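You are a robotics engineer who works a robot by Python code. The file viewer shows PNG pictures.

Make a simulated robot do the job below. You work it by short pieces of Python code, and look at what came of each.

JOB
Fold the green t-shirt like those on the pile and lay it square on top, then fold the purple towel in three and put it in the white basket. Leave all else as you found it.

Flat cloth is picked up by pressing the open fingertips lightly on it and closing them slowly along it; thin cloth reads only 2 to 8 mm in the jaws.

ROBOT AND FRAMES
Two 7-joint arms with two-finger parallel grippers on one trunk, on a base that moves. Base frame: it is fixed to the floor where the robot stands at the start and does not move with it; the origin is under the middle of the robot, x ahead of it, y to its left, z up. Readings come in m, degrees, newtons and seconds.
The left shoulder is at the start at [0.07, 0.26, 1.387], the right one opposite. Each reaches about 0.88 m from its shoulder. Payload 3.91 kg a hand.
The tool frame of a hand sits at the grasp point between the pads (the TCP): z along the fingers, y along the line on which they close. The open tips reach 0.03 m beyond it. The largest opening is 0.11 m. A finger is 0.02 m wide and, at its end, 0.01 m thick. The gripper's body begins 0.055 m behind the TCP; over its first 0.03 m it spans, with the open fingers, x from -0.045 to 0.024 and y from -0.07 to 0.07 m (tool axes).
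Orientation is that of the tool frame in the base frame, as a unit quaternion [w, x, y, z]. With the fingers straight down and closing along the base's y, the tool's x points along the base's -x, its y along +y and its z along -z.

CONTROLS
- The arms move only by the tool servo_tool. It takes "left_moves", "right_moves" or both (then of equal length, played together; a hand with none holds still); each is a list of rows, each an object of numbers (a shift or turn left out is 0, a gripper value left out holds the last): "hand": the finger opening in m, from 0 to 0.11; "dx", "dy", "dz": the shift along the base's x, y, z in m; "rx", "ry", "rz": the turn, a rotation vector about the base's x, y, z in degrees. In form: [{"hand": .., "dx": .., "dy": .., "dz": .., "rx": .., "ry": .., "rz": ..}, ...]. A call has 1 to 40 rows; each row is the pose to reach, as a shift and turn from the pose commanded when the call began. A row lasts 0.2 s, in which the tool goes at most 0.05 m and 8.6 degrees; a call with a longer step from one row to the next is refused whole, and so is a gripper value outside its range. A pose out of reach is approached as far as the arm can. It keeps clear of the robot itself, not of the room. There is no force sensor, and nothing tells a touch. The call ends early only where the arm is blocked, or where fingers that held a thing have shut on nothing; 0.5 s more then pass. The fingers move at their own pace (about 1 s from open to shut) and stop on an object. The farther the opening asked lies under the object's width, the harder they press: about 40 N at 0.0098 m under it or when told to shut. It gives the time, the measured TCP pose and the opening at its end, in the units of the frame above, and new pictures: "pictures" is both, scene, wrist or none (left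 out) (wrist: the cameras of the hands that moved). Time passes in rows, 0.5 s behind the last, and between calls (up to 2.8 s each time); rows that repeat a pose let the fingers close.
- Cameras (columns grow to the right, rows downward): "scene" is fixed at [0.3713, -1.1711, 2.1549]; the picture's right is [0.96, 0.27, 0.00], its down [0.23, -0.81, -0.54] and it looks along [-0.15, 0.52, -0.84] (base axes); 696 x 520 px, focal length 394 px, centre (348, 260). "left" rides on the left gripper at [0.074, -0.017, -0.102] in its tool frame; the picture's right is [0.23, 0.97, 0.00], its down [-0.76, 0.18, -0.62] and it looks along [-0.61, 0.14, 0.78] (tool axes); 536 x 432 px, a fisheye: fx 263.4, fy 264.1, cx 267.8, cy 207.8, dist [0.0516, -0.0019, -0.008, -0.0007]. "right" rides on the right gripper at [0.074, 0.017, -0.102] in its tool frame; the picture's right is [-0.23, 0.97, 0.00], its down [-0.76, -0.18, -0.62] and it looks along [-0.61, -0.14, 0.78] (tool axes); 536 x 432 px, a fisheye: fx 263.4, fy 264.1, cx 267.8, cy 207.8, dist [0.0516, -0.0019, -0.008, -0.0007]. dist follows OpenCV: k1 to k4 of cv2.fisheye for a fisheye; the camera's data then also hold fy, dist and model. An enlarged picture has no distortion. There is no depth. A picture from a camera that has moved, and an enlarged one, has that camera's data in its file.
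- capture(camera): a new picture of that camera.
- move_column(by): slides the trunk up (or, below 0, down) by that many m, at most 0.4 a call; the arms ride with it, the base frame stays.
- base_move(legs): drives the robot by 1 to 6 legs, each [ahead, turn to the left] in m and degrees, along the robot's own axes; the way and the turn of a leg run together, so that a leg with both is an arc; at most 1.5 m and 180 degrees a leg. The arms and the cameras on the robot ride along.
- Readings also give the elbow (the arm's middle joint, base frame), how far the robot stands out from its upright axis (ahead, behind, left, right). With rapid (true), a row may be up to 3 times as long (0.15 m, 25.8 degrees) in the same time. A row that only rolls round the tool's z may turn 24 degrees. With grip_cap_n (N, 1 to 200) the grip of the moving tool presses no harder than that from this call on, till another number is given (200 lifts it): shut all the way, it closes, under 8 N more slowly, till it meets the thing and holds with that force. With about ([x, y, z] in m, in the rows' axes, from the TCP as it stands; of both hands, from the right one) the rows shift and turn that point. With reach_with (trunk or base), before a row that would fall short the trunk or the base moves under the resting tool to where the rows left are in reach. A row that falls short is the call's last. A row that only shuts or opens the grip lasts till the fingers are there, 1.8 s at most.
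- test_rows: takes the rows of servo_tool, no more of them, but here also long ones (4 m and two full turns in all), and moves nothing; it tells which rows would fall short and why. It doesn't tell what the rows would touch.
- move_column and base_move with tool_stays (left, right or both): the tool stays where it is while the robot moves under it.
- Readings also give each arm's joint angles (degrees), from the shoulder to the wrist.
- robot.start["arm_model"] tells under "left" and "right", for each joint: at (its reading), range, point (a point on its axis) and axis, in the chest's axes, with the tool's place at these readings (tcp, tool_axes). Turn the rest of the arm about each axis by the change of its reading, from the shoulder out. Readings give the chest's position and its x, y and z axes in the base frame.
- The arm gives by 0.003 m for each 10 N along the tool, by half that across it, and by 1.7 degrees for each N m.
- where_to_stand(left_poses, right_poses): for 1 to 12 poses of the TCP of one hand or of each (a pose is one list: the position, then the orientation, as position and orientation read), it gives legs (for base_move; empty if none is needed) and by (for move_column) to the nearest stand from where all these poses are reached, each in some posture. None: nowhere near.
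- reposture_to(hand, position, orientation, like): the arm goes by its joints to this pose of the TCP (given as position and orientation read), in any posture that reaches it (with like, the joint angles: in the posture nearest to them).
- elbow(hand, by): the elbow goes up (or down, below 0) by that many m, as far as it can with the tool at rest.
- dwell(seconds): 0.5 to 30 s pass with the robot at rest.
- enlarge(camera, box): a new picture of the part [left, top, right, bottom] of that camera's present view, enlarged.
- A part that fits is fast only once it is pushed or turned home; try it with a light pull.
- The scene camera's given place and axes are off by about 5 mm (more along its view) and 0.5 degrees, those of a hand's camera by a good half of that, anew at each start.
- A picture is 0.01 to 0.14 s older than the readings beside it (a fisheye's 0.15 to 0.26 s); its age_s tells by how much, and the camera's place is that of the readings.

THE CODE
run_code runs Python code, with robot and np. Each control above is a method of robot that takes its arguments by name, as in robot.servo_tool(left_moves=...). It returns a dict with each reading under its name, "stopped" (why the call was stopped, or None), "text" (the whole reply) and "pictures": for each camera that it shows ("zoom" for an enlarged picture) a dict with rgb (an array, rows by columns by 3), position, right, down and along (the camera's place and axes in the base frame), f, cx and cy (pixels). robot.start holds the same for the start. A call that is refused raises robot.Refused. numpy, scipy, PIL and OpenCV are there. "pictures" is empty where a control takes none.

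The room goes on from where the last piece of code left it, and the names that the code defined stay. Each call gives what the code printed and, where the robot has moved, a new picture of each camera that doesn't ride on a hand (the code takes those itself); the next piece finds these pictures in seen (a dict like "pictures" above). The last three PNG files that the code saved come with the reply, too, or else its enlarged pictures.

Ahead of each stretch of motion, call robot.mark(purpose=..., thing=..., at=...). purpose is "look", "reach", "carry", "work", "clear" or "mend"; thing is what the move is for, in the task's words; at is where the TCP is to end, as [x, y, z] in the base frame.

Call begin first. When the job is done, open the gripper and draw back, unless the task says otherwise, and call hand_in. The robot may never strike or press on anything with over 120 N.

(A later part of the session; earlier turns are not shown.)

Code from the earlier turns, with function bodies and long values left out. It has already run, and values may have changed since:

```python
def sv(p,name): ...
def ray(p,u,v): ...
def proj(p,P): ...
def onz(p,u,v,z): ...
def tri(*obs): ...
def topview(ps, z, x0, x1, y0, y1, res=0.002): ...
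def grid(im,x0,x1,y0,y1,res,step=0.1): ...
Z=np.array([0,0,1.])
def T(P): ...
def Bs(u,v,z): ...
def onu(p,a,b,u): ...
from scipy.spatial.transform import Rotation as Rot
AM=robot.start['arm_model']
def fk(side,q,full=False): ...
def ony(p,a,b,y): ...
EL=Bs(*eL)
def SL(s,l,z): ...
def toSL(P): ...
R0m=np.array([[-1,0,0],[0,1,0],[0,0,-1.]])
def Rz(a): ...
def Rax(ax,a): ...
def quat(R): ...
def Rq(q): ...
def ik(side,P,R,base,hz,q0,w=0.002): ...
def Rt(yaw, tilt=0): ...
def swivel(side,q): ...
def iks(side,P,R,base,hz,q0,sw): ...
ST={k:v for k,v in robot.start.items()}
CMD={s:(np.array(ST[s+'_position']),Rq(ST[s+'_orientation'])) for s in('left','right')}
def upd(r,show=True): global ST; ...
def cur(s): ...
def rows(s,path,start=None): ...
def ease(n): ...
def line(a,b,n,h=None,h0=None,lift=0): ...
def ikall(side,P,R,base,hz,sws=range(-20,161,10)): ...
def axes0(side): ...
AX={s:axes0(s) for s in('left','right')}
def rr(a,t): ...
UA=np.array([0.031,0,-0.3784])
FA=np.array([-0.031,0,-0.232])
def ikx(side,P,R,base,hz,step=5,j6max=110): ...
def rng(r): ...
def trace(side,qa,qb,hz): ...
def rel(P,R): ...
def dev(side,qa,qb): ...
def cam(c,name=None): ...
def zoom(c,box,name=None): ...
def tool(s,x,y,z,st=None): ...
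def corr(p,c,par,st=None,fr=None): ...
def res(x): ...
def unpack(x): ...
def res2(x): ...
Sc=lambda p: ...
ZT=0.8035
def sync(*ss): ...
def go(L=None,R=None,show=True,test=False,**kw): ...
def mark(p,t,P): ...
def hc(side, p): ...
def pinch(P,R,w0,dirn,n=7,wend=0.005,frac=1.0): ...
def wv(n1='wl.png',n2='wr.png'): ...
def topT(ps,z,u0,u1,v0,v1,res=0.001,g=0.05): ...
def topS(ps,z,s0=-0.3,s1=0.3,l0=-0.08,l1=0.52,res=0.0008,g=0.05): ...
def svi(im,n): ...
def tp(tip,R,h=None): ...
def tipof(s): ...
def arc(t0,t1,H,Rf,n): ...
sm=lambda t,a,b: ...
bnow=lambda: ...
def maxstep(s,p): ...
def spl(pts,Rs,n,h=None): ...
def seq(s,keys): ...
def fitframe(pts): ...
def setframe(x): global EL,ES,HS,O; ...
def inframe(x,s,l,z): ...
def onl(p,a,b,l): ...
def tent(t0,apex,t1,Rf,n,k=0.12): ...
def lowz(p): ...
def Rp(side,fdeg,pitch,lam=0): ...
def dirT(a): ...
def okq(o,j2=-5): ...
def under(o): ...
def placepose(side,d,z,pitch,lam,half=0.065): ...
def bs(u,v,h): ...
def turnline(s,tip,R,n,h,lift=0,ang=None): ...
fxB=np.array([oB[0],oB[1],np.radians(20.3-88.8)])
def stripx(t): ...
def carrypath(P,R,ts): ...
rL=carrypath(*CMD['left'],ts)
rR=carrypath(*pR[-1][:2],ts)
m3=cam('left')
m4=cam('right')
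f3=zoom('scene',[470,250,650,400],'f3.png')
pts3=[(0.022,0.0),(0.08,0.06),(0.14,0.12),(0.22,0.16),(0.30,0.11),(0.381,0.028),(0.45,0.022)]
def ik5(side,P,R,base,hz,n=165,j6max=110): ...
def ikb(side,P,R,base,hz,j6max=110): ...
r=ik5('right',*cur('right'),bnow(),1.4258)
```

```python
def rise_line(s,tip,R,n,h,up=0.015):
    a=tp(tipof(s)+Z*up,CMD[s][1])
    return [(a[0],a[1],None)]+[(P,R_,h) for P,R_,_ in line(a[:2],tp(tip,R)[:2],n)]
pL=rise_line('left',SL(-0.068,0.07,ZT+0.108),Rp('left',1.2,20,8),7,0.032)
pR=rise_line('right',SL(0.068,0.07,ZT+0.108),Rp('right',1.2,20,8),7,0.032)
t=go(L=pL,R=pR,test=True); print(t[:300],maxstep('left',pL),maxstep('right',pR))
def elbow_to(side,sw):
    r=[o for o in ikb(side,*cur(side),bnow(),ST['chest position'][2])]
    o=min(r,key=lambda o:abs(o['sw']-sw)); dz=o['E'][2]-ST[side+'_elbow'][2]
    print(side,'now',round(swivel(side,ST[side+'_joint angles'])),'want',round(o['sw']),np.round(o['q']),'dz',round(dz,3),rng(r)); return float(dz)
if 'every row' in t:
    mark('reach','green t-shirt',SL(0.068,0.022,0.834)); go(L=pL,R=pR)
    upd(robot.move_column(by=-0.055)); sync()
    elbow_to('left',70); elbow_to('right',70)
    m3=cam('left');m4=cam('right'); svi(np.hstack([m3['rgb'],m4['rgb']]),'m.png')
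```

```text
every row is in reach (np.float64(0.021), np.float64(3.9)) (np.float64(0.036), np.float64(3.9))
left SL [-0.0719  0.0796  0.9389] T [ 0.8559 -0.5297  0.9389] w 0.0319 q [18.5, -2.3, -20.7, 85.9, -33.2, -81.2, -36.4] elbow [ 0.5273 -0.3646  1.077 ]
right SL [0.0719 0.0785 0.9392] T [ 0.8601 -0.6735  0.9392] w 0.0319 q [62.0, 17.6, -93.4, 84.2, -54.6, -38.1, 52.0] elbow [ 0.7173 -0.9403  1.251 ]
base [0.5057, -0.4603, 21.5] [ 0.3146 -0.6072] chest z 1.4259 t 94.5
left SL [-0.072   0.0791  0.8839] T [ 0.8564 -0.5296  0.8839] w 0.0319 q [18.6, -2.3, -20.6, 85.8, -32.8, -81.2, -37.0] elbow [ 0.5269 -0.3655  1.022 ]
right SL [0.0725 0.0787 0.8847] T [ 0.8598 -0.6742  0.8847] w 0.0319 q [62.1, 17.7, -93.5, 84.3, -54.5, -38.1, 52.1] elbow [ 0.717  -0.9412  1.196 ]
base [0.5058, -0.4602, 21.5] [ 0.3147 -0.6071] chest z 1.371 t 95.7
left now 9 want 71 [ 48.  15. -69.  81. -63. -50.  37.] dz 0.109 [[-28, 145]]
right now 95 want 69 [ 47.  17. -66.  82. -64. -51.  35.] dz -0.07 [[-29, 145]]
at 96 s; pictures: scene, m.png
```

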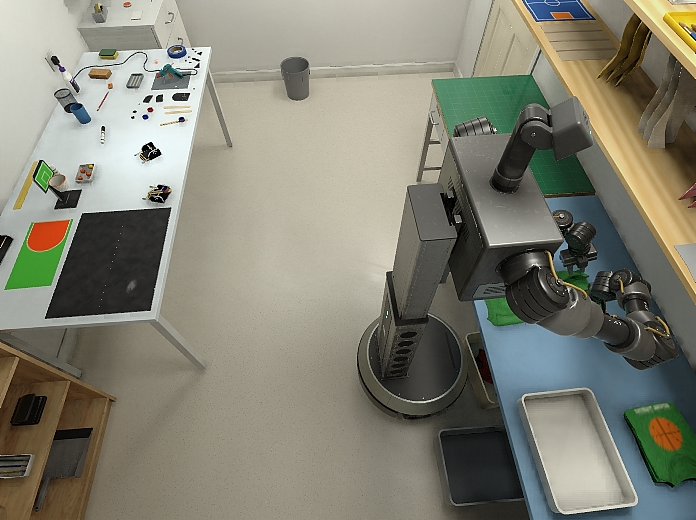

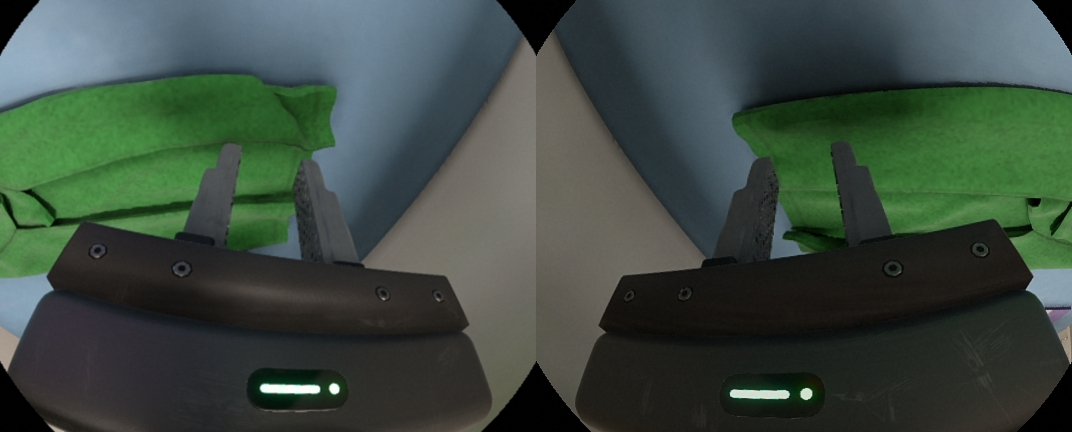

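```python
m3c=hc('left',m3); m4c=hc('right',m4)
svi(np.hstack([topS([m3c],0.809,-0.13,0.13,-0.04,0.3,0.0006),topS([m4c],0.809,-0.13,0.13,-0.04,0.3,0.0006)]),'t1.png')
upd(robot.elbow(hand='left',by=0.108)); print(swivel('left',ST['left_joint angles']))
def fold3(side,s0,l0,s1,l1,pit=(0,20,38,50,45,35),lam=(3,9,12,13,13,12),H=0.16,hend=0.028,n=20):
    ls=l0+(l1-l0)*np.array([0,0.17,0.34,0.55,0.78,1.0]); hs=[0,0.058,0.117,H,0.112,hend]
    pts=[SL(s0+(s1-s0)*k/5,l,0.8045+h) for k,(l,h) in enumerate(zip(ls,hs))]
    return spl(pts,[Rp(side,1.2,p,m) for p,m in zip(pit,lam)],n)
def pre3(side,s0): return line(CMD[side],tp(SL(s0,0.022,0.8045),Rp(side,1.2,0,3))[:2],5)
def end3(side,s0): return [tp(SL(s0,0.41,0.826),Rp(side,1.2,22,12)),tp(SL(s0,0.45,0.826),Rp(side,1.2,12,12))]
pL=pre3('left',-0.068)+fold3('left',-0.068,0.036,-0.068,0.381)+end3('left',-0.068)
pR=pre3('right',0.068)+fold3('right',0.068,0.036,0.068,0.381)+end3('right',0.068)
print(go(L=pL,R=pR,test=True))
```

```text
left SL [-0.0722  0.0791  0.8841] T [ 0.8564 -0.5295  0.8841] w 0.0319 q [47.7, 14.5, -67.5, 80.7, -63.5, -51.3, 36.6] elbow [ 0.6617 -0.2693  1.128 ]
right SL [0.0718 0.079  0.8842] T [ 0.8595 -0.6734  0.8842] w 0.0319 q [62.1, 17.6, -93.5, 84.3, -54.5, -38.1, 52.1] elbow [ 0.7173 -0.9403  1.196 ]
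base [0.5057, -0.4603, 21.5] [ 0.3146 -0.6072] chest z 1.3706 t 97.7
69.6158547944202
every row is in reach
at 98 s; pictures: scene, t1.png
```

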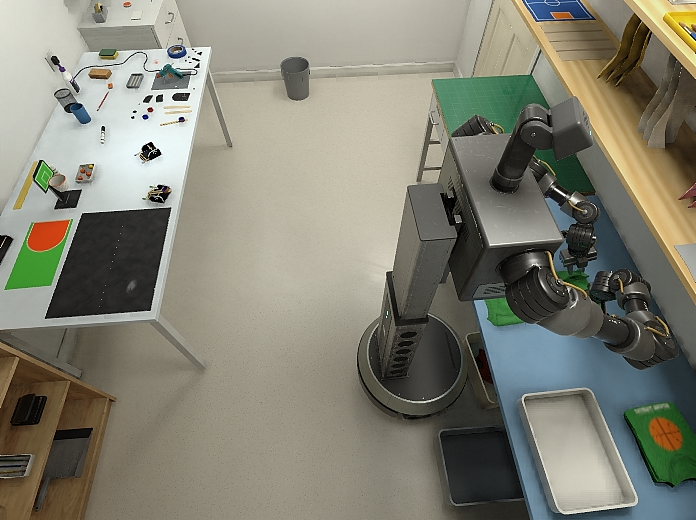

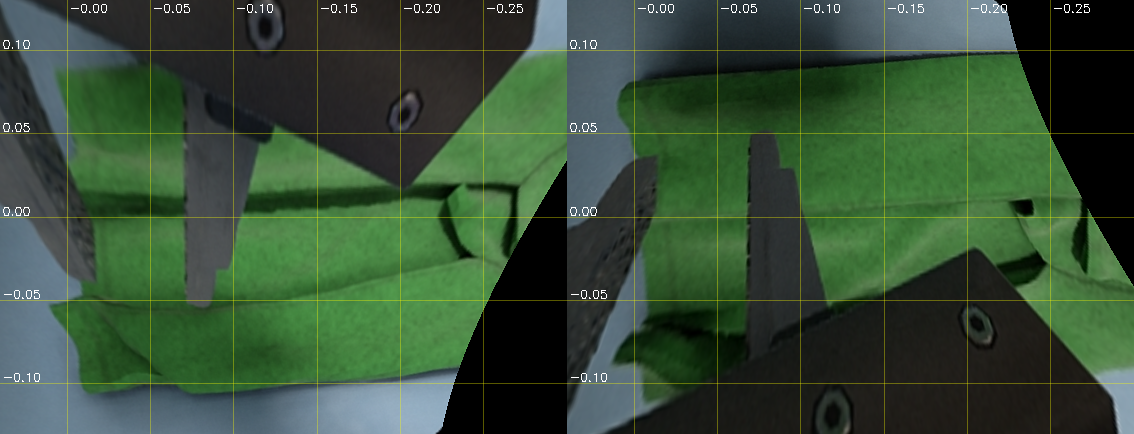

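```python
f3c=Sc(f3)
print([toSL(onz(f3c,*q,0.808)) for q in[(67,151),(95,240),(125,265),(312,243)]])
FW=-EL
gl=SL(-0.081,0.005+0.009+0.017,0.8042); gr=SL(0.060,-0.003+0.009+0.017,0.8042)
RL3=Rp('left',1.2,0,3); RR3=Rp('right',1.2,0,3)
def down(s,tip,R,n,h,up=0.016):
    return line(CMD[s],tp(tip+Z*up,R)[:2],n,h)+[tp(tip+Z*up*0.4,R),tp(tip,R)]
def pinch(P,R,w0,dirn,n=7,wend=0.005,frac=1.0):
    ws=list(np.linspace(w0,0.013,n)[1:])+[0,0,0]
    return [(np.array(P)+np.array(dirn)*frac*(w0-max(w,wend))/2,R,w) for w in ws]
pL=down('left',gl,RL3,5,0.034); pR=down('right',gr,RR3,5,0.034)
print(go(L=pL,R=pR,test=True),maxstep('left',pL))
mark('reach','green t-shirt',pR[-1][0]); go(L=pL,R=pR)
print('lag',cur('left')[0]-CMD['left'][0],cur('right')[0]-CMD['right'][0])
n1,n2=wv()
```

```text
[array([-0.0388,  0.4482,  0.808 ]), array([0.0686, 0.4482, 0.808 ]), array([0.0996, 0.4249, 0.808 ]), array([0.0953, 0.2195, 0.808 ])]
every row is in reach (np.float64(0.015), np.float64(5.2))
left SL [-0.0826  0.0316  0.8356] T [ 0.9037 -0.5181  0.8356] w 0.0339 q [59.5, -7.0, -67.1, 17.0, -63.9, -28.8, 10.1] elbow [ 0.7068 -0.4096  1.193 ]
right SL [0.0604 0.0239 0.8357] T [ 0.9144 -0.6609  0.8357] w 0.0345 q [65.8, -12.7, -120.4, 17.3, -57.2, 16.7, 40.6] elbow [ 0.7123 -0.7465  1.208 ]
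base [0.5058, -0.4603, 21.5] [ 0.3147 -0.6072] chest z 1.3711 t 100.1
lag [-0.0006 -0.0002  0.0014] [-0.0012  0.0008  0.0015]
at 100 s; pictures: scene, wl.png, wr.png
```

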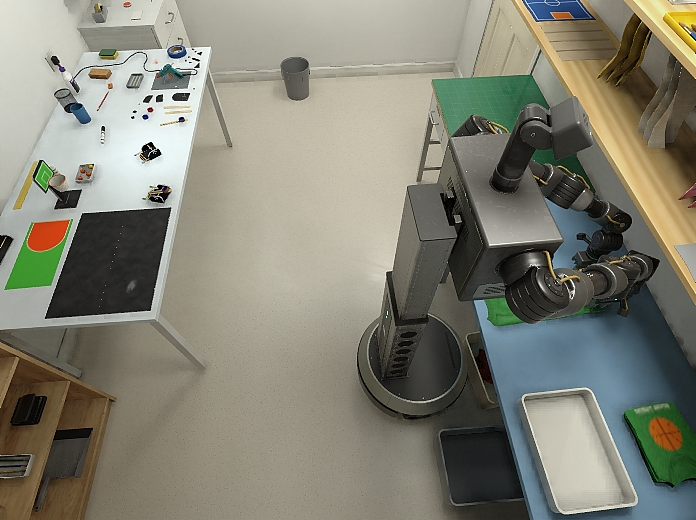

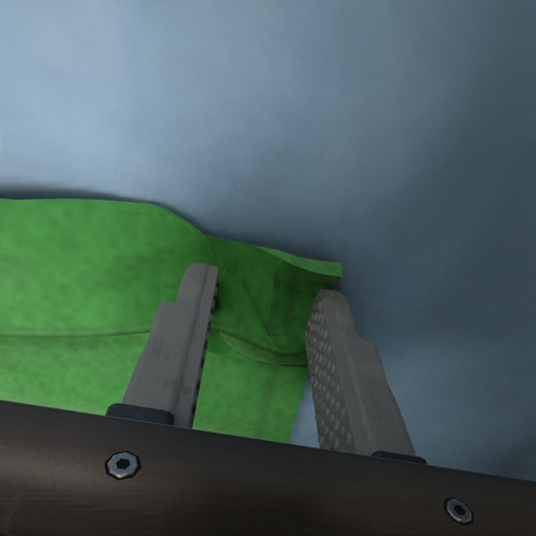

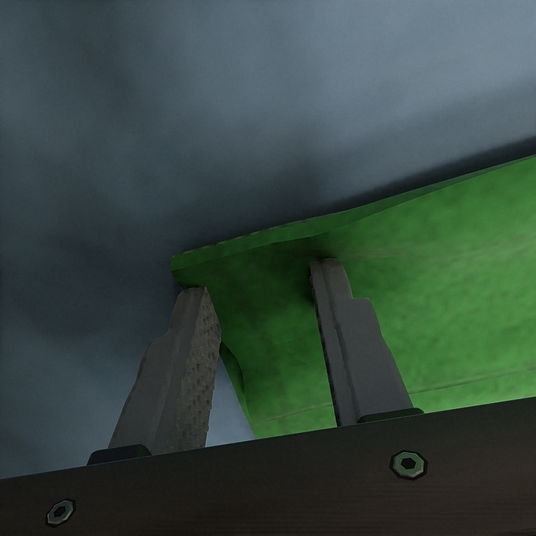

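```python
pL=pinch(CMD['left'][0]+Z*0.0003,RL3,0.034,EL,wend=0.008); pR=pinch(CMD['right'][0]+Z*0.0003,RR3,0.034,EL,wend=0.008)
go(L=pL,R=pR)
n1,n2=wv()
```

```text
left SL [-0.0818  0.0441  0.8358] T [ 0.8912 -0.5191  0.8358] w 0.0046 q [57.2, -2.6, -67.3, 29.3, -67.4, -31.9, 18.1] elbow [ 0.7023 -0.3813  1.177 ]
right SL [0.0601 0.0361 0.8354] T [ 0.9022 -0.6608  0.8354] w 0.0046 q [67.2, -6.3, -112.5, 32.1, -58.3, 5.5, 44.0] elbow [ 0.7268 -0.7849  1.215 ]
base [0.5058, -0.4602, 21.5] [ 0.3147 -0.6071] chest z 1.3704 t 102.1
at 102 s; pictures: scene, wl.png, wr.png
```

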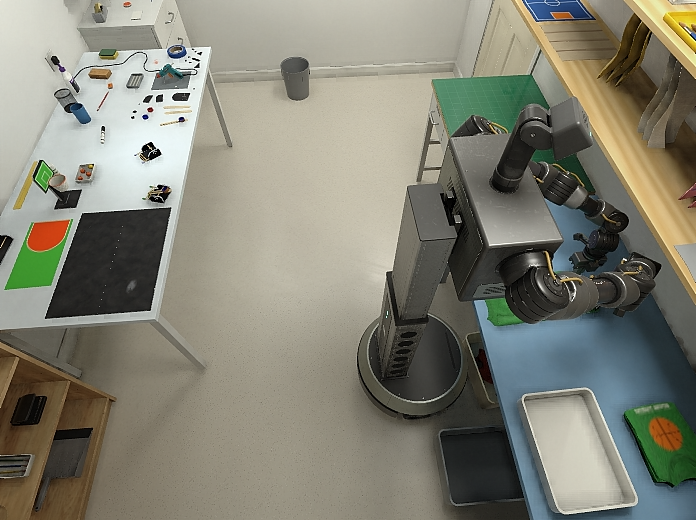

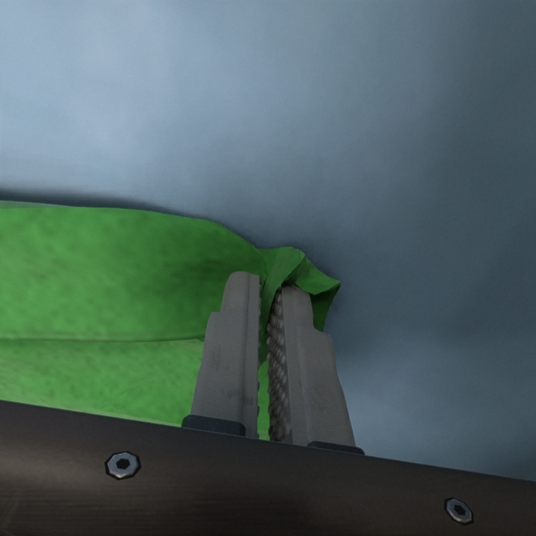

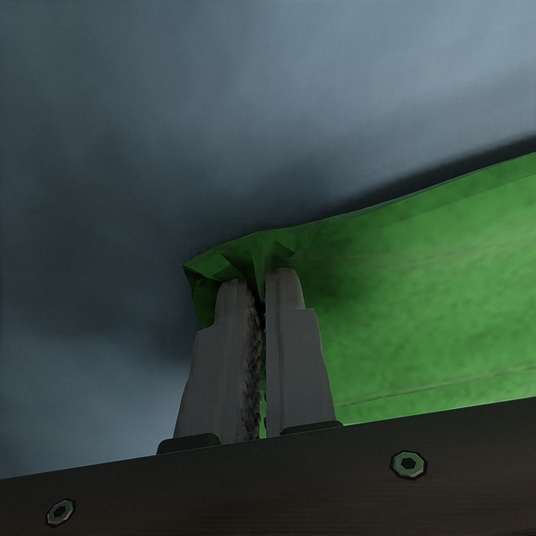

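```python
a=toSL(tipof('left')); b=toSL(tipof('right'))
FL=fold3('left',a[0],a[1],a[0]+0.022,0.383); FR=fold3('right',b[0],b[1],b[0]+0.021,0.377)
t=go(L=FL,R=FR,test=True); print(t,maxstep('left',FL),maxstep('right',FR))
if 'every row' in t:
    mark('work','green t-shirt',FR[-1][0]); go(L=FL[:7],R=FR[:7])
    m3=cam('left');m4=cam('right'); svi(np.hstack([m3['rgb'],m4['rgb']]),'m.png'); n1,n2=wv()
```

```text
every row is in reach (np.float64(0.031), np.float64(5.8)) (np.float64(0.031), np.float64(5.8))
left SL [-0.0799  0.1581  0.929 ] T [ 0.7773 -0.5234  0.929 ] w 0.0041 q [41.8, 22.7, -70.9, 109.7, -63.7, -68.3, 46.9] elbow [ 0.6241 -0.2181  1.109 ]
right SL [0.072  0.151  0.9291] T [ 0.7876 -0.6752  0.9291] w 0.0046 q [68.6, 21.3, -109.2, 110.8, -47.8, -58.4, 68.1] elbow [ 0.7263 -0.9649  1.229 ]
base [0.5057, -0.4603, 21.5] [ 0.3146 -0.6072] chest z 1.371 t 104.0
at 105 s; pictures: scene, m.png, wl.png, wr.png
```

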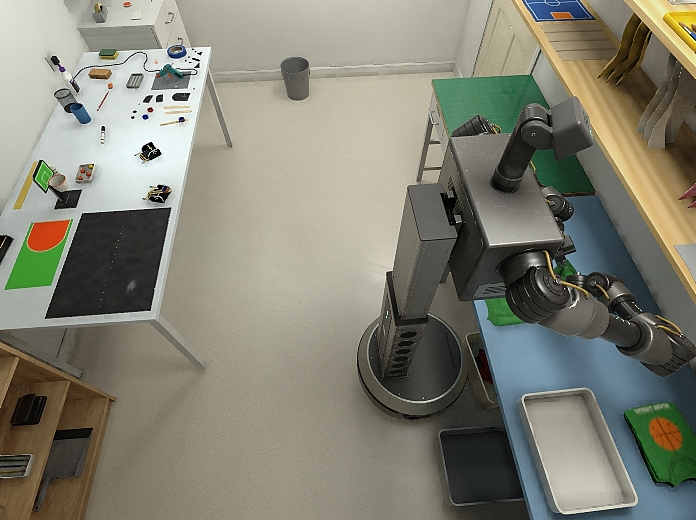

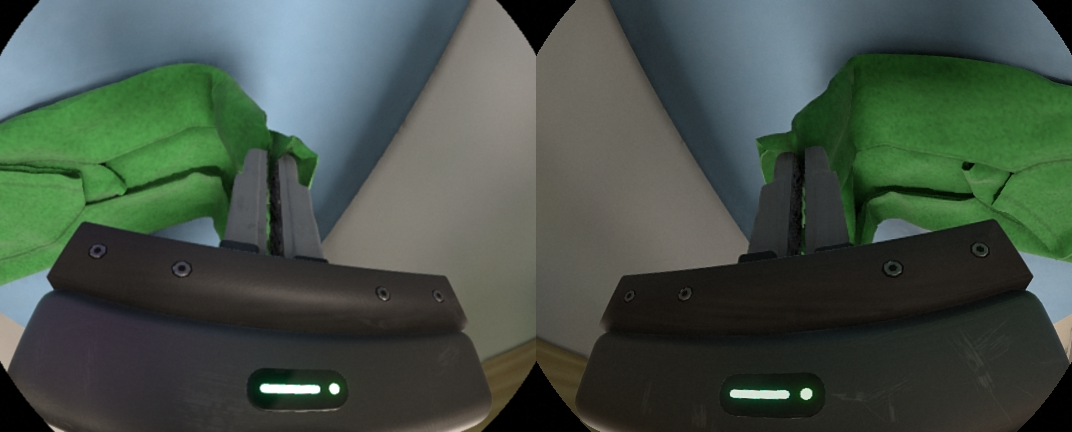

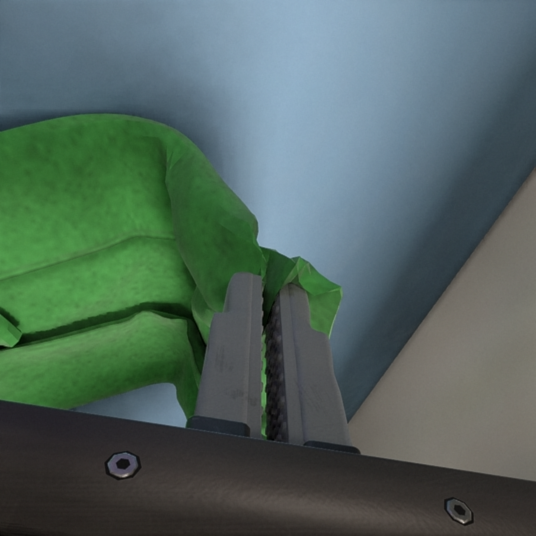

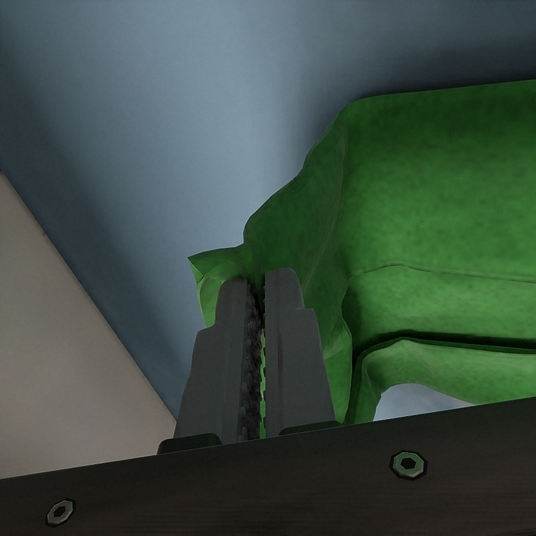

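```python
t=go(L=FL[7:],R=FR[7:],test=True); print(t)
if 'every row' in t:
    go(L=FL[7:],R=FR[7:])
    m3=cam('left');m4=cam('right'); svi(np.hstack([m3['rgb'],m4['rgb']]),'m.png'); f3=zoom('scene',[460,260,600,365],'f3.png')
    svi(np.hstack([topS([hc('left',m3)],0.815,-0.13,0.15,0.15,0.5,0.0006),topS([hc('right',m4)],0.815,-0.13,0.15,0.15,0.5,0.0006)]),'t1.png')
```

```text
every row is in reach
left SL [-0.0652  0.3999  0.8567] T [ 0.5358 -0.5431  0.8567] w 0.0041 q [32.1, 14.0, -108.0, 118.4, -67.5, -101.4, 82.9] elbow [ 0.5678 -0.2751  1.049 ]
right SL [0.0865 0.3942 0.8564] T [ 0.5447 -0.6947  0.8564] w 0.0043 q [36.8, 17.5, -114.1, 121.7, -69.0, -100.8, 90.1] elbow [ 0.6027 -0.9448  1.067 ]
base [0.5058, -0.4602, 21.5] [ 0.3147 -0.6071] chest z 1.3706 t 108.3
at 108 s; pictures: scene, m.png, f3.png, t1.png
```

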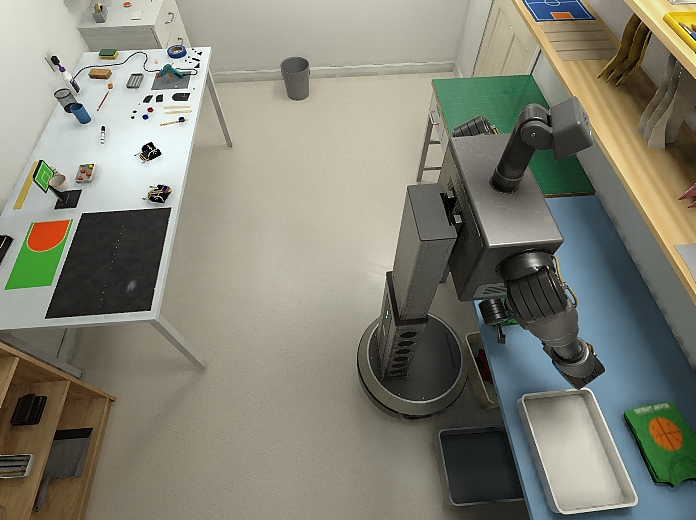

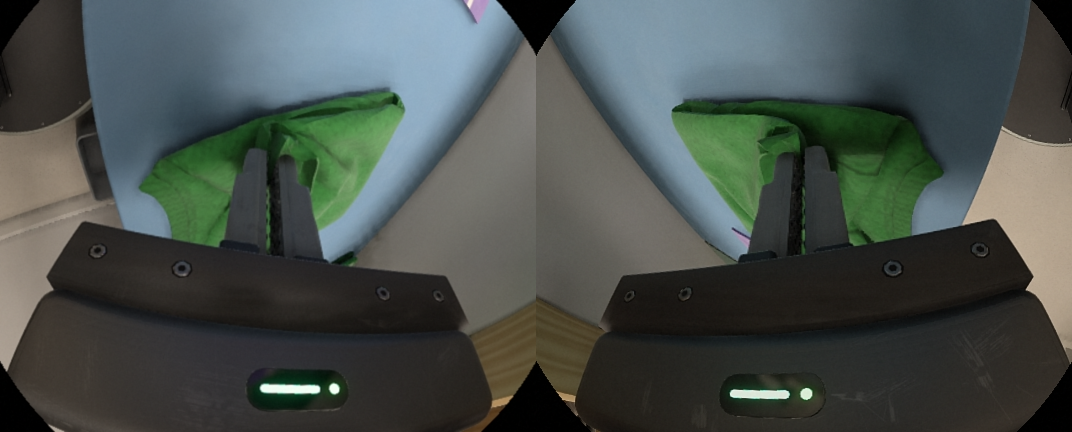

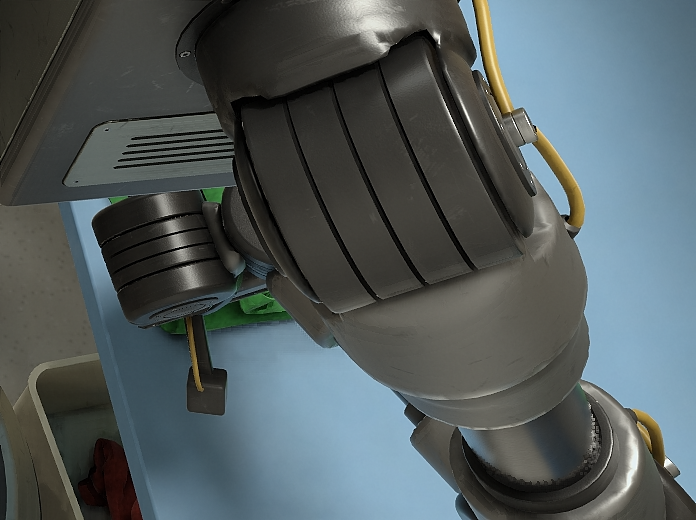

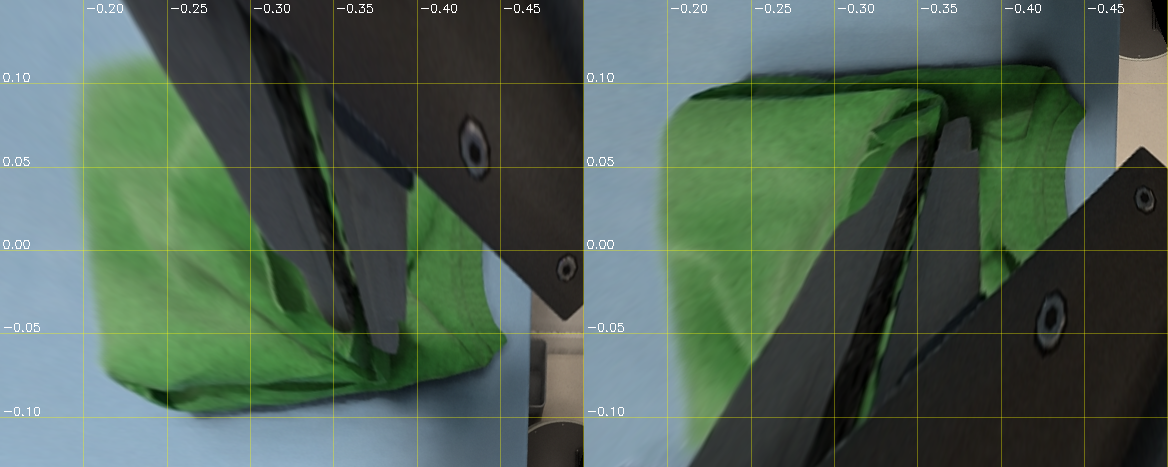

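```python
m3c=hc('left',m3); m4c=hc('right',m4)
for zz in(0.812,0.82): print(toSL(onz(m3c,404,108,zz)),toSL(onz(m4c,136,110,zz)))
print('neck',toSL(onz(m3c,139,188,0.807)),toSL(onz(m4c,407,173,0.807)))
def rel3(side,pits):
    t=tipof(side); k=lambda dl,dz,p,n,h,lam=12:(t+EL*dl+Z*dz,Rp(side,1.2,p,lam),n,h)
    return seq(side,[k(0.005,0,35,1,None),k(0.006,-0.003,pits[0],2,0.02),k(0.025,-0.007,pits[1],2,None),k(0.048,-0.009,pits[2],2,None),k(0.068,-0.008,pits[3],2,None),k(0.07,0.02,pits[3],1,None),k(0.03,0.055,pits[3]+3,2,None),k(-0.06,0.07,pits[3]+6,3,None),k(-0.14,0.06,14,3,0.034)])
for pits in [(31,22,13,8),(32,25,18,14),(33,28,24,20)]:
    pL=rel3('left',pits); pR=rel3('right',pits); t=go(L=pL,R=pR,test=True); print(pits,t[:300],maxstep('left',pL))
    if 'every row' in t: break
```

```text
[-0.076   0.2119  0.812 ] [0.0897 0.2078 0.812 ]
[-0.0825  0.2314  0.82  ] [0.0964 0.227  0.82  ]
neck [-0.0453  0.4529  0.807 ] [0.0755 0.4504 0.807 ]
(31, 22, 13, 8) every row is in reach (np.float64(0.03), np.float64(4.5))
at 108 s; pictures: scene
```

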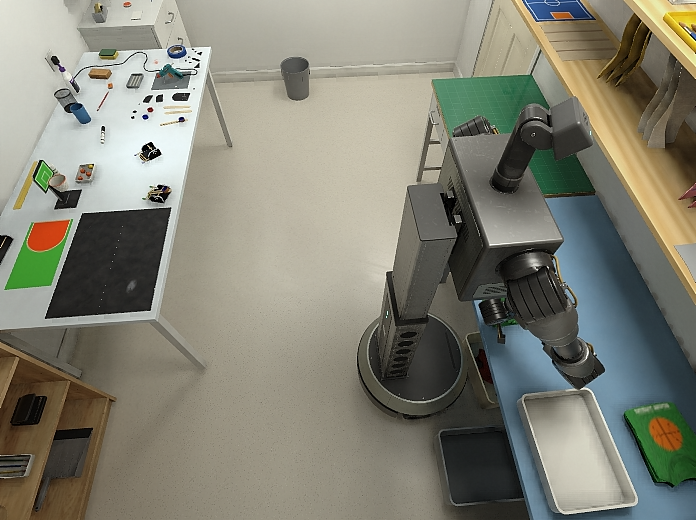

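```python
mark('clear','green t-shirt',pR[-1][0]); go(L=pL,R=pR)
m3=cam('left');m4=cam('right'); svi(np.hstack([m3['rgb'],m4['rgb']]),'m.png'); f3=zoom('scene',[460,260,600,365],'f3.png'); ST9=ST
svi(np.hstack([topS([hc('left',m3)],0.815,-0.13,0.15,0.15,0.5,0.0006),topS([hc('right',m4)],0.815,-0.13,0.15,0.15,0.5,0.0006)]),'t1.png')
print(swivel('left',ST['left_joint angles']),swivel('right',ST['right_joint angles']))
```

```text
left SL [-0.0655  0.2495  0.9211] T [ 0.6861 -0.5398  0.9211] w 0.0342 q [-6.7, -8.6, -19.5, 118.7, -18.2, -98.9, -56.6] elbow [ 0.3657 -0.4093  0.997 ]
right SL [0.0866 0.2442 0.9208] T [ 0.6947 -0.6917  0.9208] w 0.0342 q [-7.9, -8.1, -15.2, 121.1, -7.3, -99.3, -71.8] elbow [ 0.3665 -0.802   0.997 ]
base [0.5058, -0.4602, 21.5] [ 0.3147 -0.6071] chest z 1.3706 t 113.0
-13.601099979691881 -13.417484431277364
at 113 s; pictures: scene, m.png, f3.png, t1.png
```

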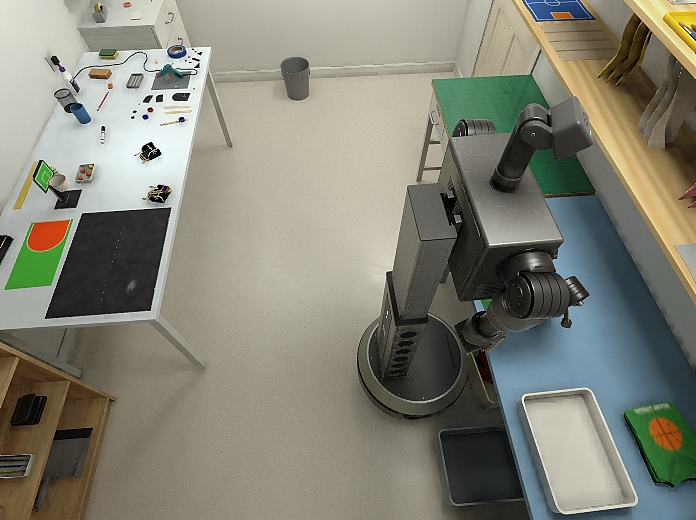

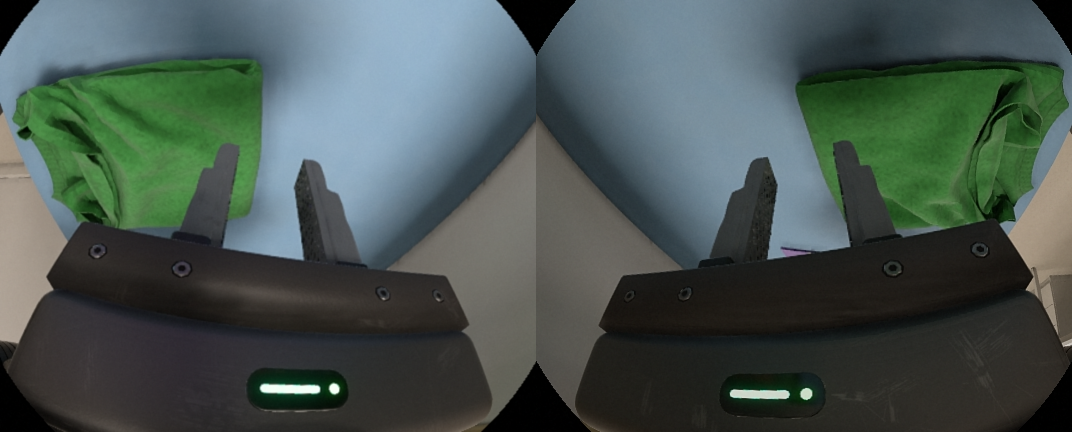

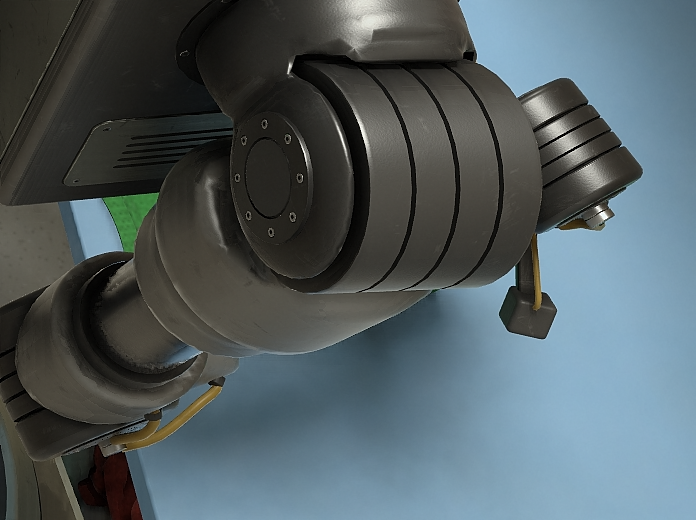

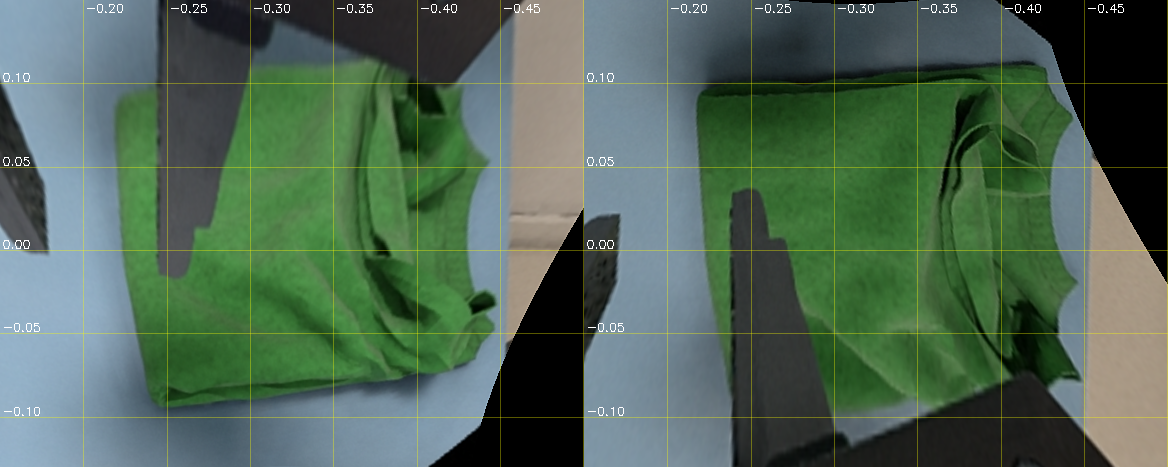

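```python
q1=zoom('left',[10,30,290,250],'q1.png'); q2=zoom('right',[245,30,536,250],'q2.png')
```

```text
at 113 s; pictures: q1.png, q2.png
```

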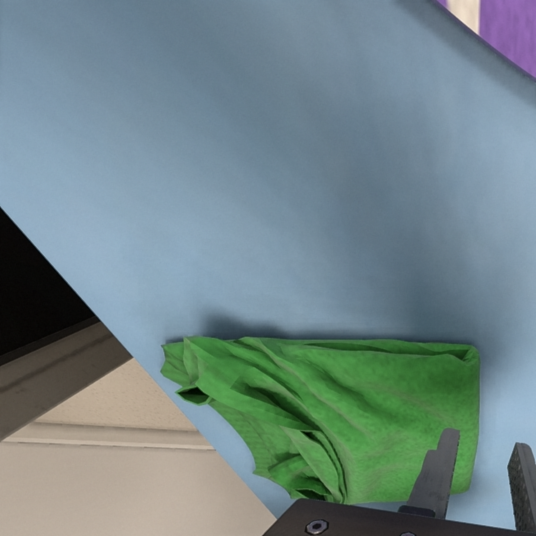

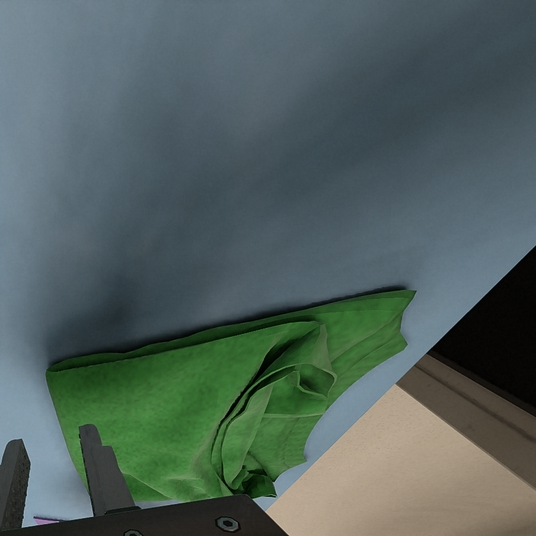

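```python
def fam(side,P,R,base,hz,j2=-7): return rng([o for o in ikb(side,P,R,base,hz) if okq(o,j2) and under(o)])
for hz in(1.425,1.37):
    for pit in(0,-8):
        for side,s,l,lams in(('left',-0.064,0.248,(0,8)),('right',0.076,0.228,(10,20))):
            print('pinch',hz,pit,side,[(lam,fam(side,*tp(SL(s,l,0.808),Rp(side,1.2,pit,lam))[:2],bnow(),hz)) for lam in lams])
for hz in(1.425,1.37,1.22):
    for a,z,pit in[(0.42,0.88,15),(0.47,0.96,35),(0.53,1.04,55),(0.60,1.11,75),(0.66,1.11,78)]:
        print('lift',hz,a,z,pit,[fam(side,*tp(Bs(0.315+a,-0.6+0.07*sg,z),Rp(side,1.2,pit,lam))[:2],bnow(),hz) for side,sg,lam in(('left',1,5),('right',-1,18))])
for h in(-37,-40,-43):
  for hz in(1.17,1.23):
    out=[]
    for side,lam in(('left',-5),('right',24)):
        for d,z,pt in[(0.185,1.085,80),(0.10,0.97,75),(0.01,0.865,65)]:
            P,R,_=placepose(side,d,z,pt,lam,0.07); out.append(fam(side,P,R,bs(0.315,-0.607,h),hz))
    print('place',h,hz,'L',out[:3],'R',out[3:])
```

```text
pinch 1.425 0 left [(0, [[-5, 12], [64, 135]]), (8, [[-10, 136]])]
pinch 1.425 0 right [(10, [[-6, 137]]), (20, [[-5, 135]])]
pinch 1.425 -8 left [(0, [[-5, -4], [77, 137]]), (8, [[61, 137]])]
pinch 1.425 -8 right [(10, [[60, 139]]), (20, [[46, 137]])]
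pinch 1.37 0 left [(0, [[-6, 20], [89, 137]]), (8, [[-10, 8], [74, 139]])]
pinch 1.37 0 right [(10, [[-10, 5], [71, 139]]), (20, [[54, 136]])]
pinch 1.37 -8 left [(0, [[-5, 7], [92, 140]]), (8, [[-8, 3], [80, 140]])]
pinch 1.37 -8 right [(10, [[-8, -1], [78, 141]]), (20, [[65, 138]])]
lift 1.425 0.42 0.88 15 [[[5, 8], [70, 142]], [[14, 134]]]
lift 1.425 0.47 0.96 35 [[[40, 43], [99, 143]], [[-10, 133]]]
lift 1.425 0.53 1.04 55 [[[-6, 19], [77, 103]], [[-9, 119]]]
lift 1.425 0.6 1.11 75 [[[-5, 49], [109, 130]], [[-7, 110]]]
lift 1.425 0.66 1.11 78 [[[0, 150]], [[-5, 120]]]
lift 1.37 0.42 0.88 15 [[[-6, 36], [95, 146]], [[-11, 4], [62, 138]]]
lift 1.37 0.47 0.96 35 [[[0, 69], [125, 145]], [[-10, 5], [59, 140]]]
lift 1.37 0.53 1.04 55 [[[37, 111]], [[-4, 131]]]
lift 1.37 0.6 1.11 75 [[[-1, 33], [90, 128]], [[-6, 107]]]
lift 1.37 0.66 1.11 78 [[[1, 151]], [[-3, 123]]]
lift 1.22 0.42 0.88 15 [[[117, 154]], [[100, 149]]]
lift 1.22 0.47 0.96 35 [[[136, 154]], [[116, 157]]]
lift 1.22 0.53 1.04 55 ['none', [[20, 78], [129, 162]]]
lift 1.22 0.6 1.11 75 [[[23, 122]], [[12, 46], [99, 157]]]
lift 1.22 0.66 1.11 78 [[[69, 89], [147, 159]], [[2, 142]]]
place -37 1.17 L ['none', [[10, 130]], [[0, 135]]] R [[[19, 160]], [[74, 96]], [[72, 86]]]
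place -37 1.23 L ['none', [[12, 122]], [[-3, 133]]] R [[[17, 157]], [[31, 129]], [[54, 101]]]
place -40 1.17 L [[[85, 116]], [[1, 123]], [[-4, 134]]] R [[[28, 148]], [[50, 120]], [[68, 87]]]
place -40 1.23 L ['none', [[1, 115]], [[-7, 132]]] R [[[24, 147]], [[44, 121]], [[65, 94]]]
place -43 1.17 L [[[11, 104]], [[-3, 120]], [[23, 133]]] R [[[36, 139]], [[54, 110]], [[71, 84]]]
place -43 1.23 L [[[17, 85]], [[-4, 112]], [[-10, 127]]] R [[[34, 136]], [[55, 112]], [[78, 84]]]
at 113 s; pictures: none, as the robot has not moved
```

```python
fP=6.0
def liftpath(side,tip,R0_,lam1,n=16,a1=0.62,z1=1.11,p1=75,pits=(12,32,55)):
    sg=1 if side=='left' else -1; tt=T(tip)
    pts=[tip]+[Bs(tt[0]+du,tt[1]+du*0.05,z) for du,z in[(0.015,0.86),(0.06,0.95),(0.135,1.045),(a1-0.385,z1)]]
    lam0=LAM[side]
    Rs=[R0_]+[Rp(side,fP,p,lam0+(lam1-lam0)*k) for p,k in zip(list(pits)+[p1],(0.1,0.4,0.7,1))]
    return spl(pts,Rs,n)
for pit,LAM in[(-8,dict(left=8,right=10)),(-5,dict(left=8,right=10)),(-5,dict(left=12,right=12)),(0,dict(left=8,right=10))]:
    RLq=Rp('left',fP,pit,LAM['left']); RRq=Rp('right',fP,pit,LAM['right'])
    zc=0.8096+0.023*np.sin(np.radians(pit))+0.0008
    gl=SL(-0.066,0.235+0.012,zc); gr=SL(0.072,0.217+0.010,zc)
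    pL=down('left',gl,RLq,5,0.036,0.022); pR=down('right',gr,RRq,5,0.036,0.022)
    t1=go(L=pL,R=pR,test=True)
    t2=go(L=pL+liftpath('left',gl+EL*0.013,RLq,5),R=pR+liftpath('right',gr+EL*0.013,RRq,18),test=True)
    print(pit,LAM,t1[:200],'||',t2[:400])
```

```text
-8 {'left': 8, 'right': 10} every row is in reach || right hand would fall short: row 17, 18, 19, 20, 21, 22, 23 (row 17: the arm would meet the robot's body; short by 0.023 m and 5.0 degrees; another posture of the arm reaches the last pose; with reach_with the robot looks for a place from which the rows are in reach)
-5 {'left': 8, 'right': 10} every row is in reach || right hand would fall short: row 17, 18, 19, 20, 21, 22, 23 (row 17: the arm would meet the robot's body; short by 0.024 m and 5.0 degrees; another posture of the arm reaches the last pose; with reach_with the robot looks for a place from which the rows are in reach)
-5 {'left': 12, 'right': 12} every row is in reach || right hand would fall short: row 17, 18, 19, 20, 21, 22, 23 (row 17: the arm would meet the robot's body; short by 0.028 m and 6.0 degrees; another posture of the arm reaches the last pose; with reach_with the robot looks for a place from which the rows are in reach)
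0 {'left': 8, 'right': 10} every row is in reach || right hand would fall short: row 17, 18, 19, 20, 21, 22, 23 (row 17: the arm would meet the robot's body; short by 0.028 m and 6.0 degrees; another posture of the arm reaches the last pose; with reach_with the robot looks for a place from which the rows are in reach)
at 113 s; pictures: scene
```

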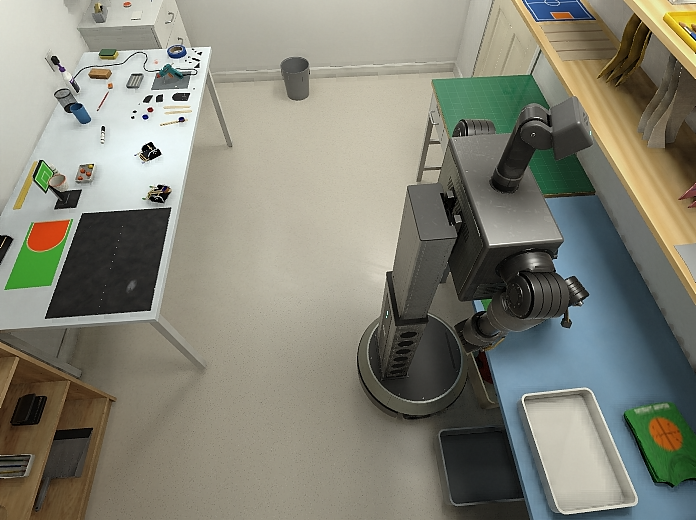

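```python
pit=-8; LAM=dict(left=8,right=10)
RLq=Rp('left',fP,pit,LAM['left']); RRq=Rp('right',fP,pit,LAM['right'])
zc=0.8096+0.023*np.sin(np.radians(pit))+0.0008
gl=SL(-0.066,0.235+0.012,zc); gr=SL(0.072,0.217+0.010,zc)
pL=down('left',gl,RLq,5,0.036,0.022); pR=down('right',gr,RRq,5,0.036,0.022)
def liftpath(side,tip,R0_,lam1,dv=0,f1=6,n=16,dus=(0.015,0.06,0.135,0.22),zs=(0.86,0.95,1.045,1.11),pits=(12,32,55,75)):
    tt=T(tip); lam0=LAM[side]; ks=(0.1,0.4,0.7,1)
    pts=[tip]+[Bs(tt[0]+du,tt[1]+dv*k,z) for du,z,k in zip(dus,zs,ks)]
    Rs=[R0_]+[Rp(side,fP+(f1-fP)*k,p,lam0+(lam1-lam0)*k) for p,k in zip(pits,ks)]
    return spl(pts,Rs,n)
for dv in(0,-0.03,-0.06):
  for lr in(10,20):
    for pits,dus in[((12,32,55,75),(0.015,0.06,0.135,0.22)),((18,45,65,78),(0.015,0.06,0.12,0.19))]:
        t2=go(L=pL+liftpath('left',gl+EL*0.013,RLq,8,dv,pits=pits,dus=dus),R=pR+liftpath('right',gr+EL*0.013,RRq,lr,dv,pits=pits,dus=dus),test=True)
        import re
        print(dv,lr,pits,re.findall(r'(\w+) hand would fall short: row (\d+)[^(]*\(row \d+: ([^;]*)',t2) or t2[:30])
```

```text
0 10 (12, 32, 55, 75) every row is in reach
0 10 (18, 45, 65, 78) every row is in reach
0 20 (12, 32, 55, 75) [('right', '17', "the arm would meet the robot's body")]
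0 20 (18, 45, 65, 78) every row is in reach
-0.03 10 (12, 32, 55, 75) every row is in reach
-0.03 10 (18, 45, 65, 78) every row is in reach
-0.03 20 (12, 32, 55, 75) [('right', '17', "the arm would meet the robot's body")]
-0.03 20 (18, 45, 65, 78) [('right', '14', "the arm would meet the robot's body")]
-0.06 10 (12, 32, 55, 75) [('right', '18', "the arm would meet the robot's body")]
-0.06 10 (18, 45, 65, 78) every row is in reach
-0.06 20 (12, 32, 55, 75) [('right', '17', "the arm would meet the robot's body")]
-0.06 20 (18, 45, 65, 78) [('right', '13', "the arm would meet the robot's body")]
at 113 s; pictures: scene
```

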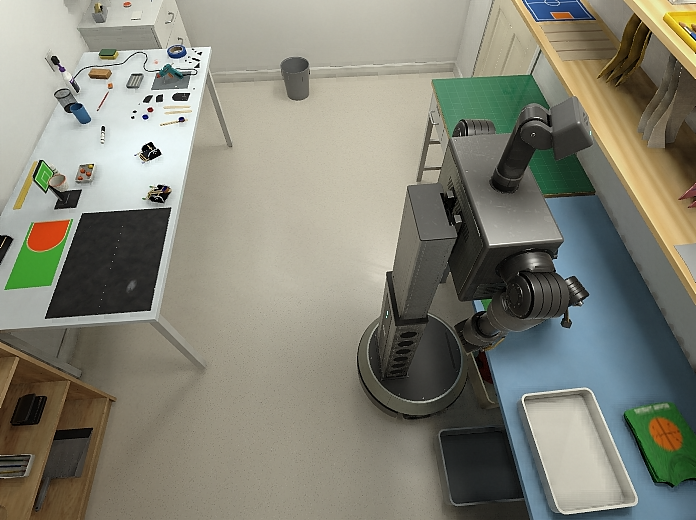

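```python
mark('reach','green t-shirt',pR[-1][0]); print(maxstep('left',pL),maxstep('right',pR)); go(L=pL,R=pR)
print('lag',cur('left')[0]-CMD['left'][0],cur('right')[0]-CMD['right'][0])
n1,n2=wv()
```

```text
(np.float64(0.016), np.float64(5.8)) (np.float64(0.017), np.float64(5.7))
left SL [-0.0703  0.2439  0.8374] T [ 0.6917 -0.5348  0.8374] w 0.0342 q [2.2, -8.6, -23.4, 95.2, 16.0, -104.4, -76.1] elbow [ 0.4233 -0.4093  1.    ]
right SL [0.0762 0.223  0.837 ] T [ 0.7156 -0.6809  0.837 ] w 0.0345 q [4.7, -9.1, -17.8, 92.7, 17.4, -106.0, -92.3] elbow [ 0.4482 -0.7917  1.003 ]
base [0.5057, -0.4602, 21.5] [ 0.3146 -0.6071] chest z 1.3709 t 115.9
lag [-0.0005 -0.0004  0.0008] [-0.0007  0.0004  0.0005]
at 116 s; pictures: scene, wl.png, wr.png
```

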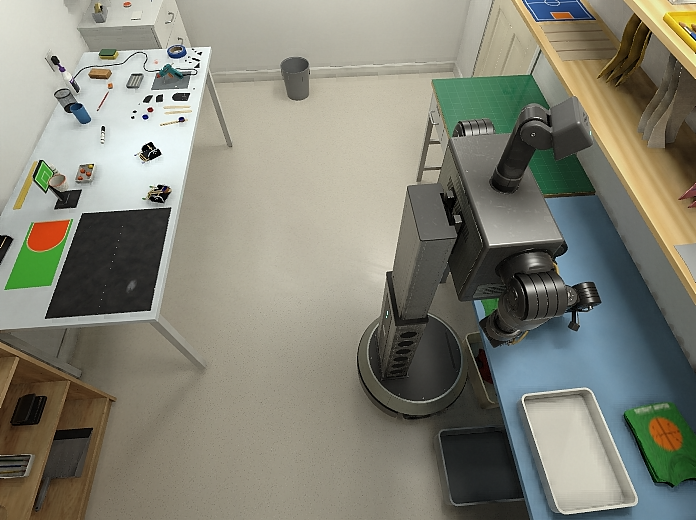

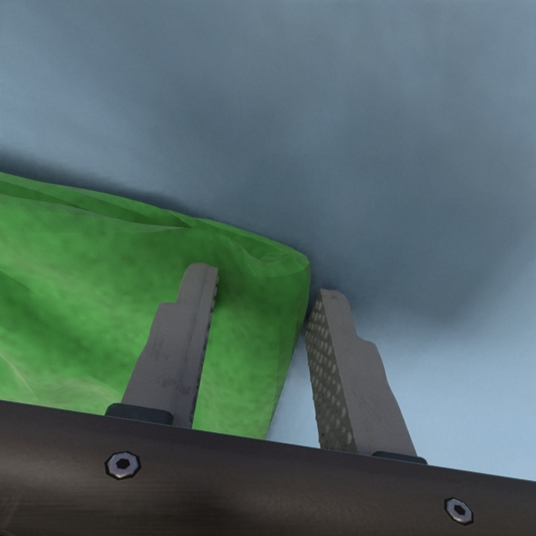

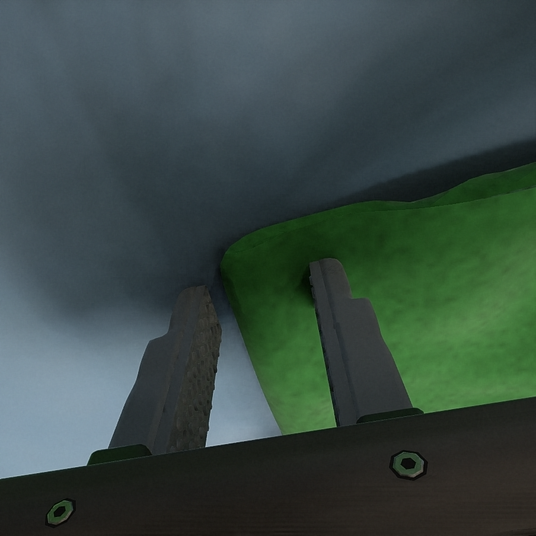

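```python
def inner(R): y=R[:,1]; return y if y@EL>0 else -y
pL=pinch(CMD['left'][0],RLq,0.034,inner(RLq),wend=0.008); pR=pinch(CMD['right'][0],RRq,0.034,inner(RRq),wend=0.008)
t=go(L=pL,R=pR,test=True); print(t)
go(L=pL,R=pR)
n1=zoom('left',[180,70,360,230],'n1.png');n2=zoom('right',[180,70,360,230],'n2.png')
```

```text
every row is in reach
left SL [-0.0693  0.2558  0.84  ] T [ 0.6798 -0.536   0.84  ] w 0.0078 q [0.7, -7.9, -24.6, 97.6, 16.1, -105.0, -74.9] elbow [ 0.4126 -0.4064  0.998 ]
right SL [0.077  0.236  0.8394] T [ 0.7027 -0.6819  0.8394] w 0.0072 q [2.9, -8.5, -18.7, 95.5, 17.3, -106.7, -91.5] elbow [ 0.436  -0.7957  1.    ]
base [0.5058, -0.4602, 21.5] [ 0.3147 -0.6071] chest z 1.3708 t 117.8
at 118 s; pictures: scene, n1.png, n2.png
```

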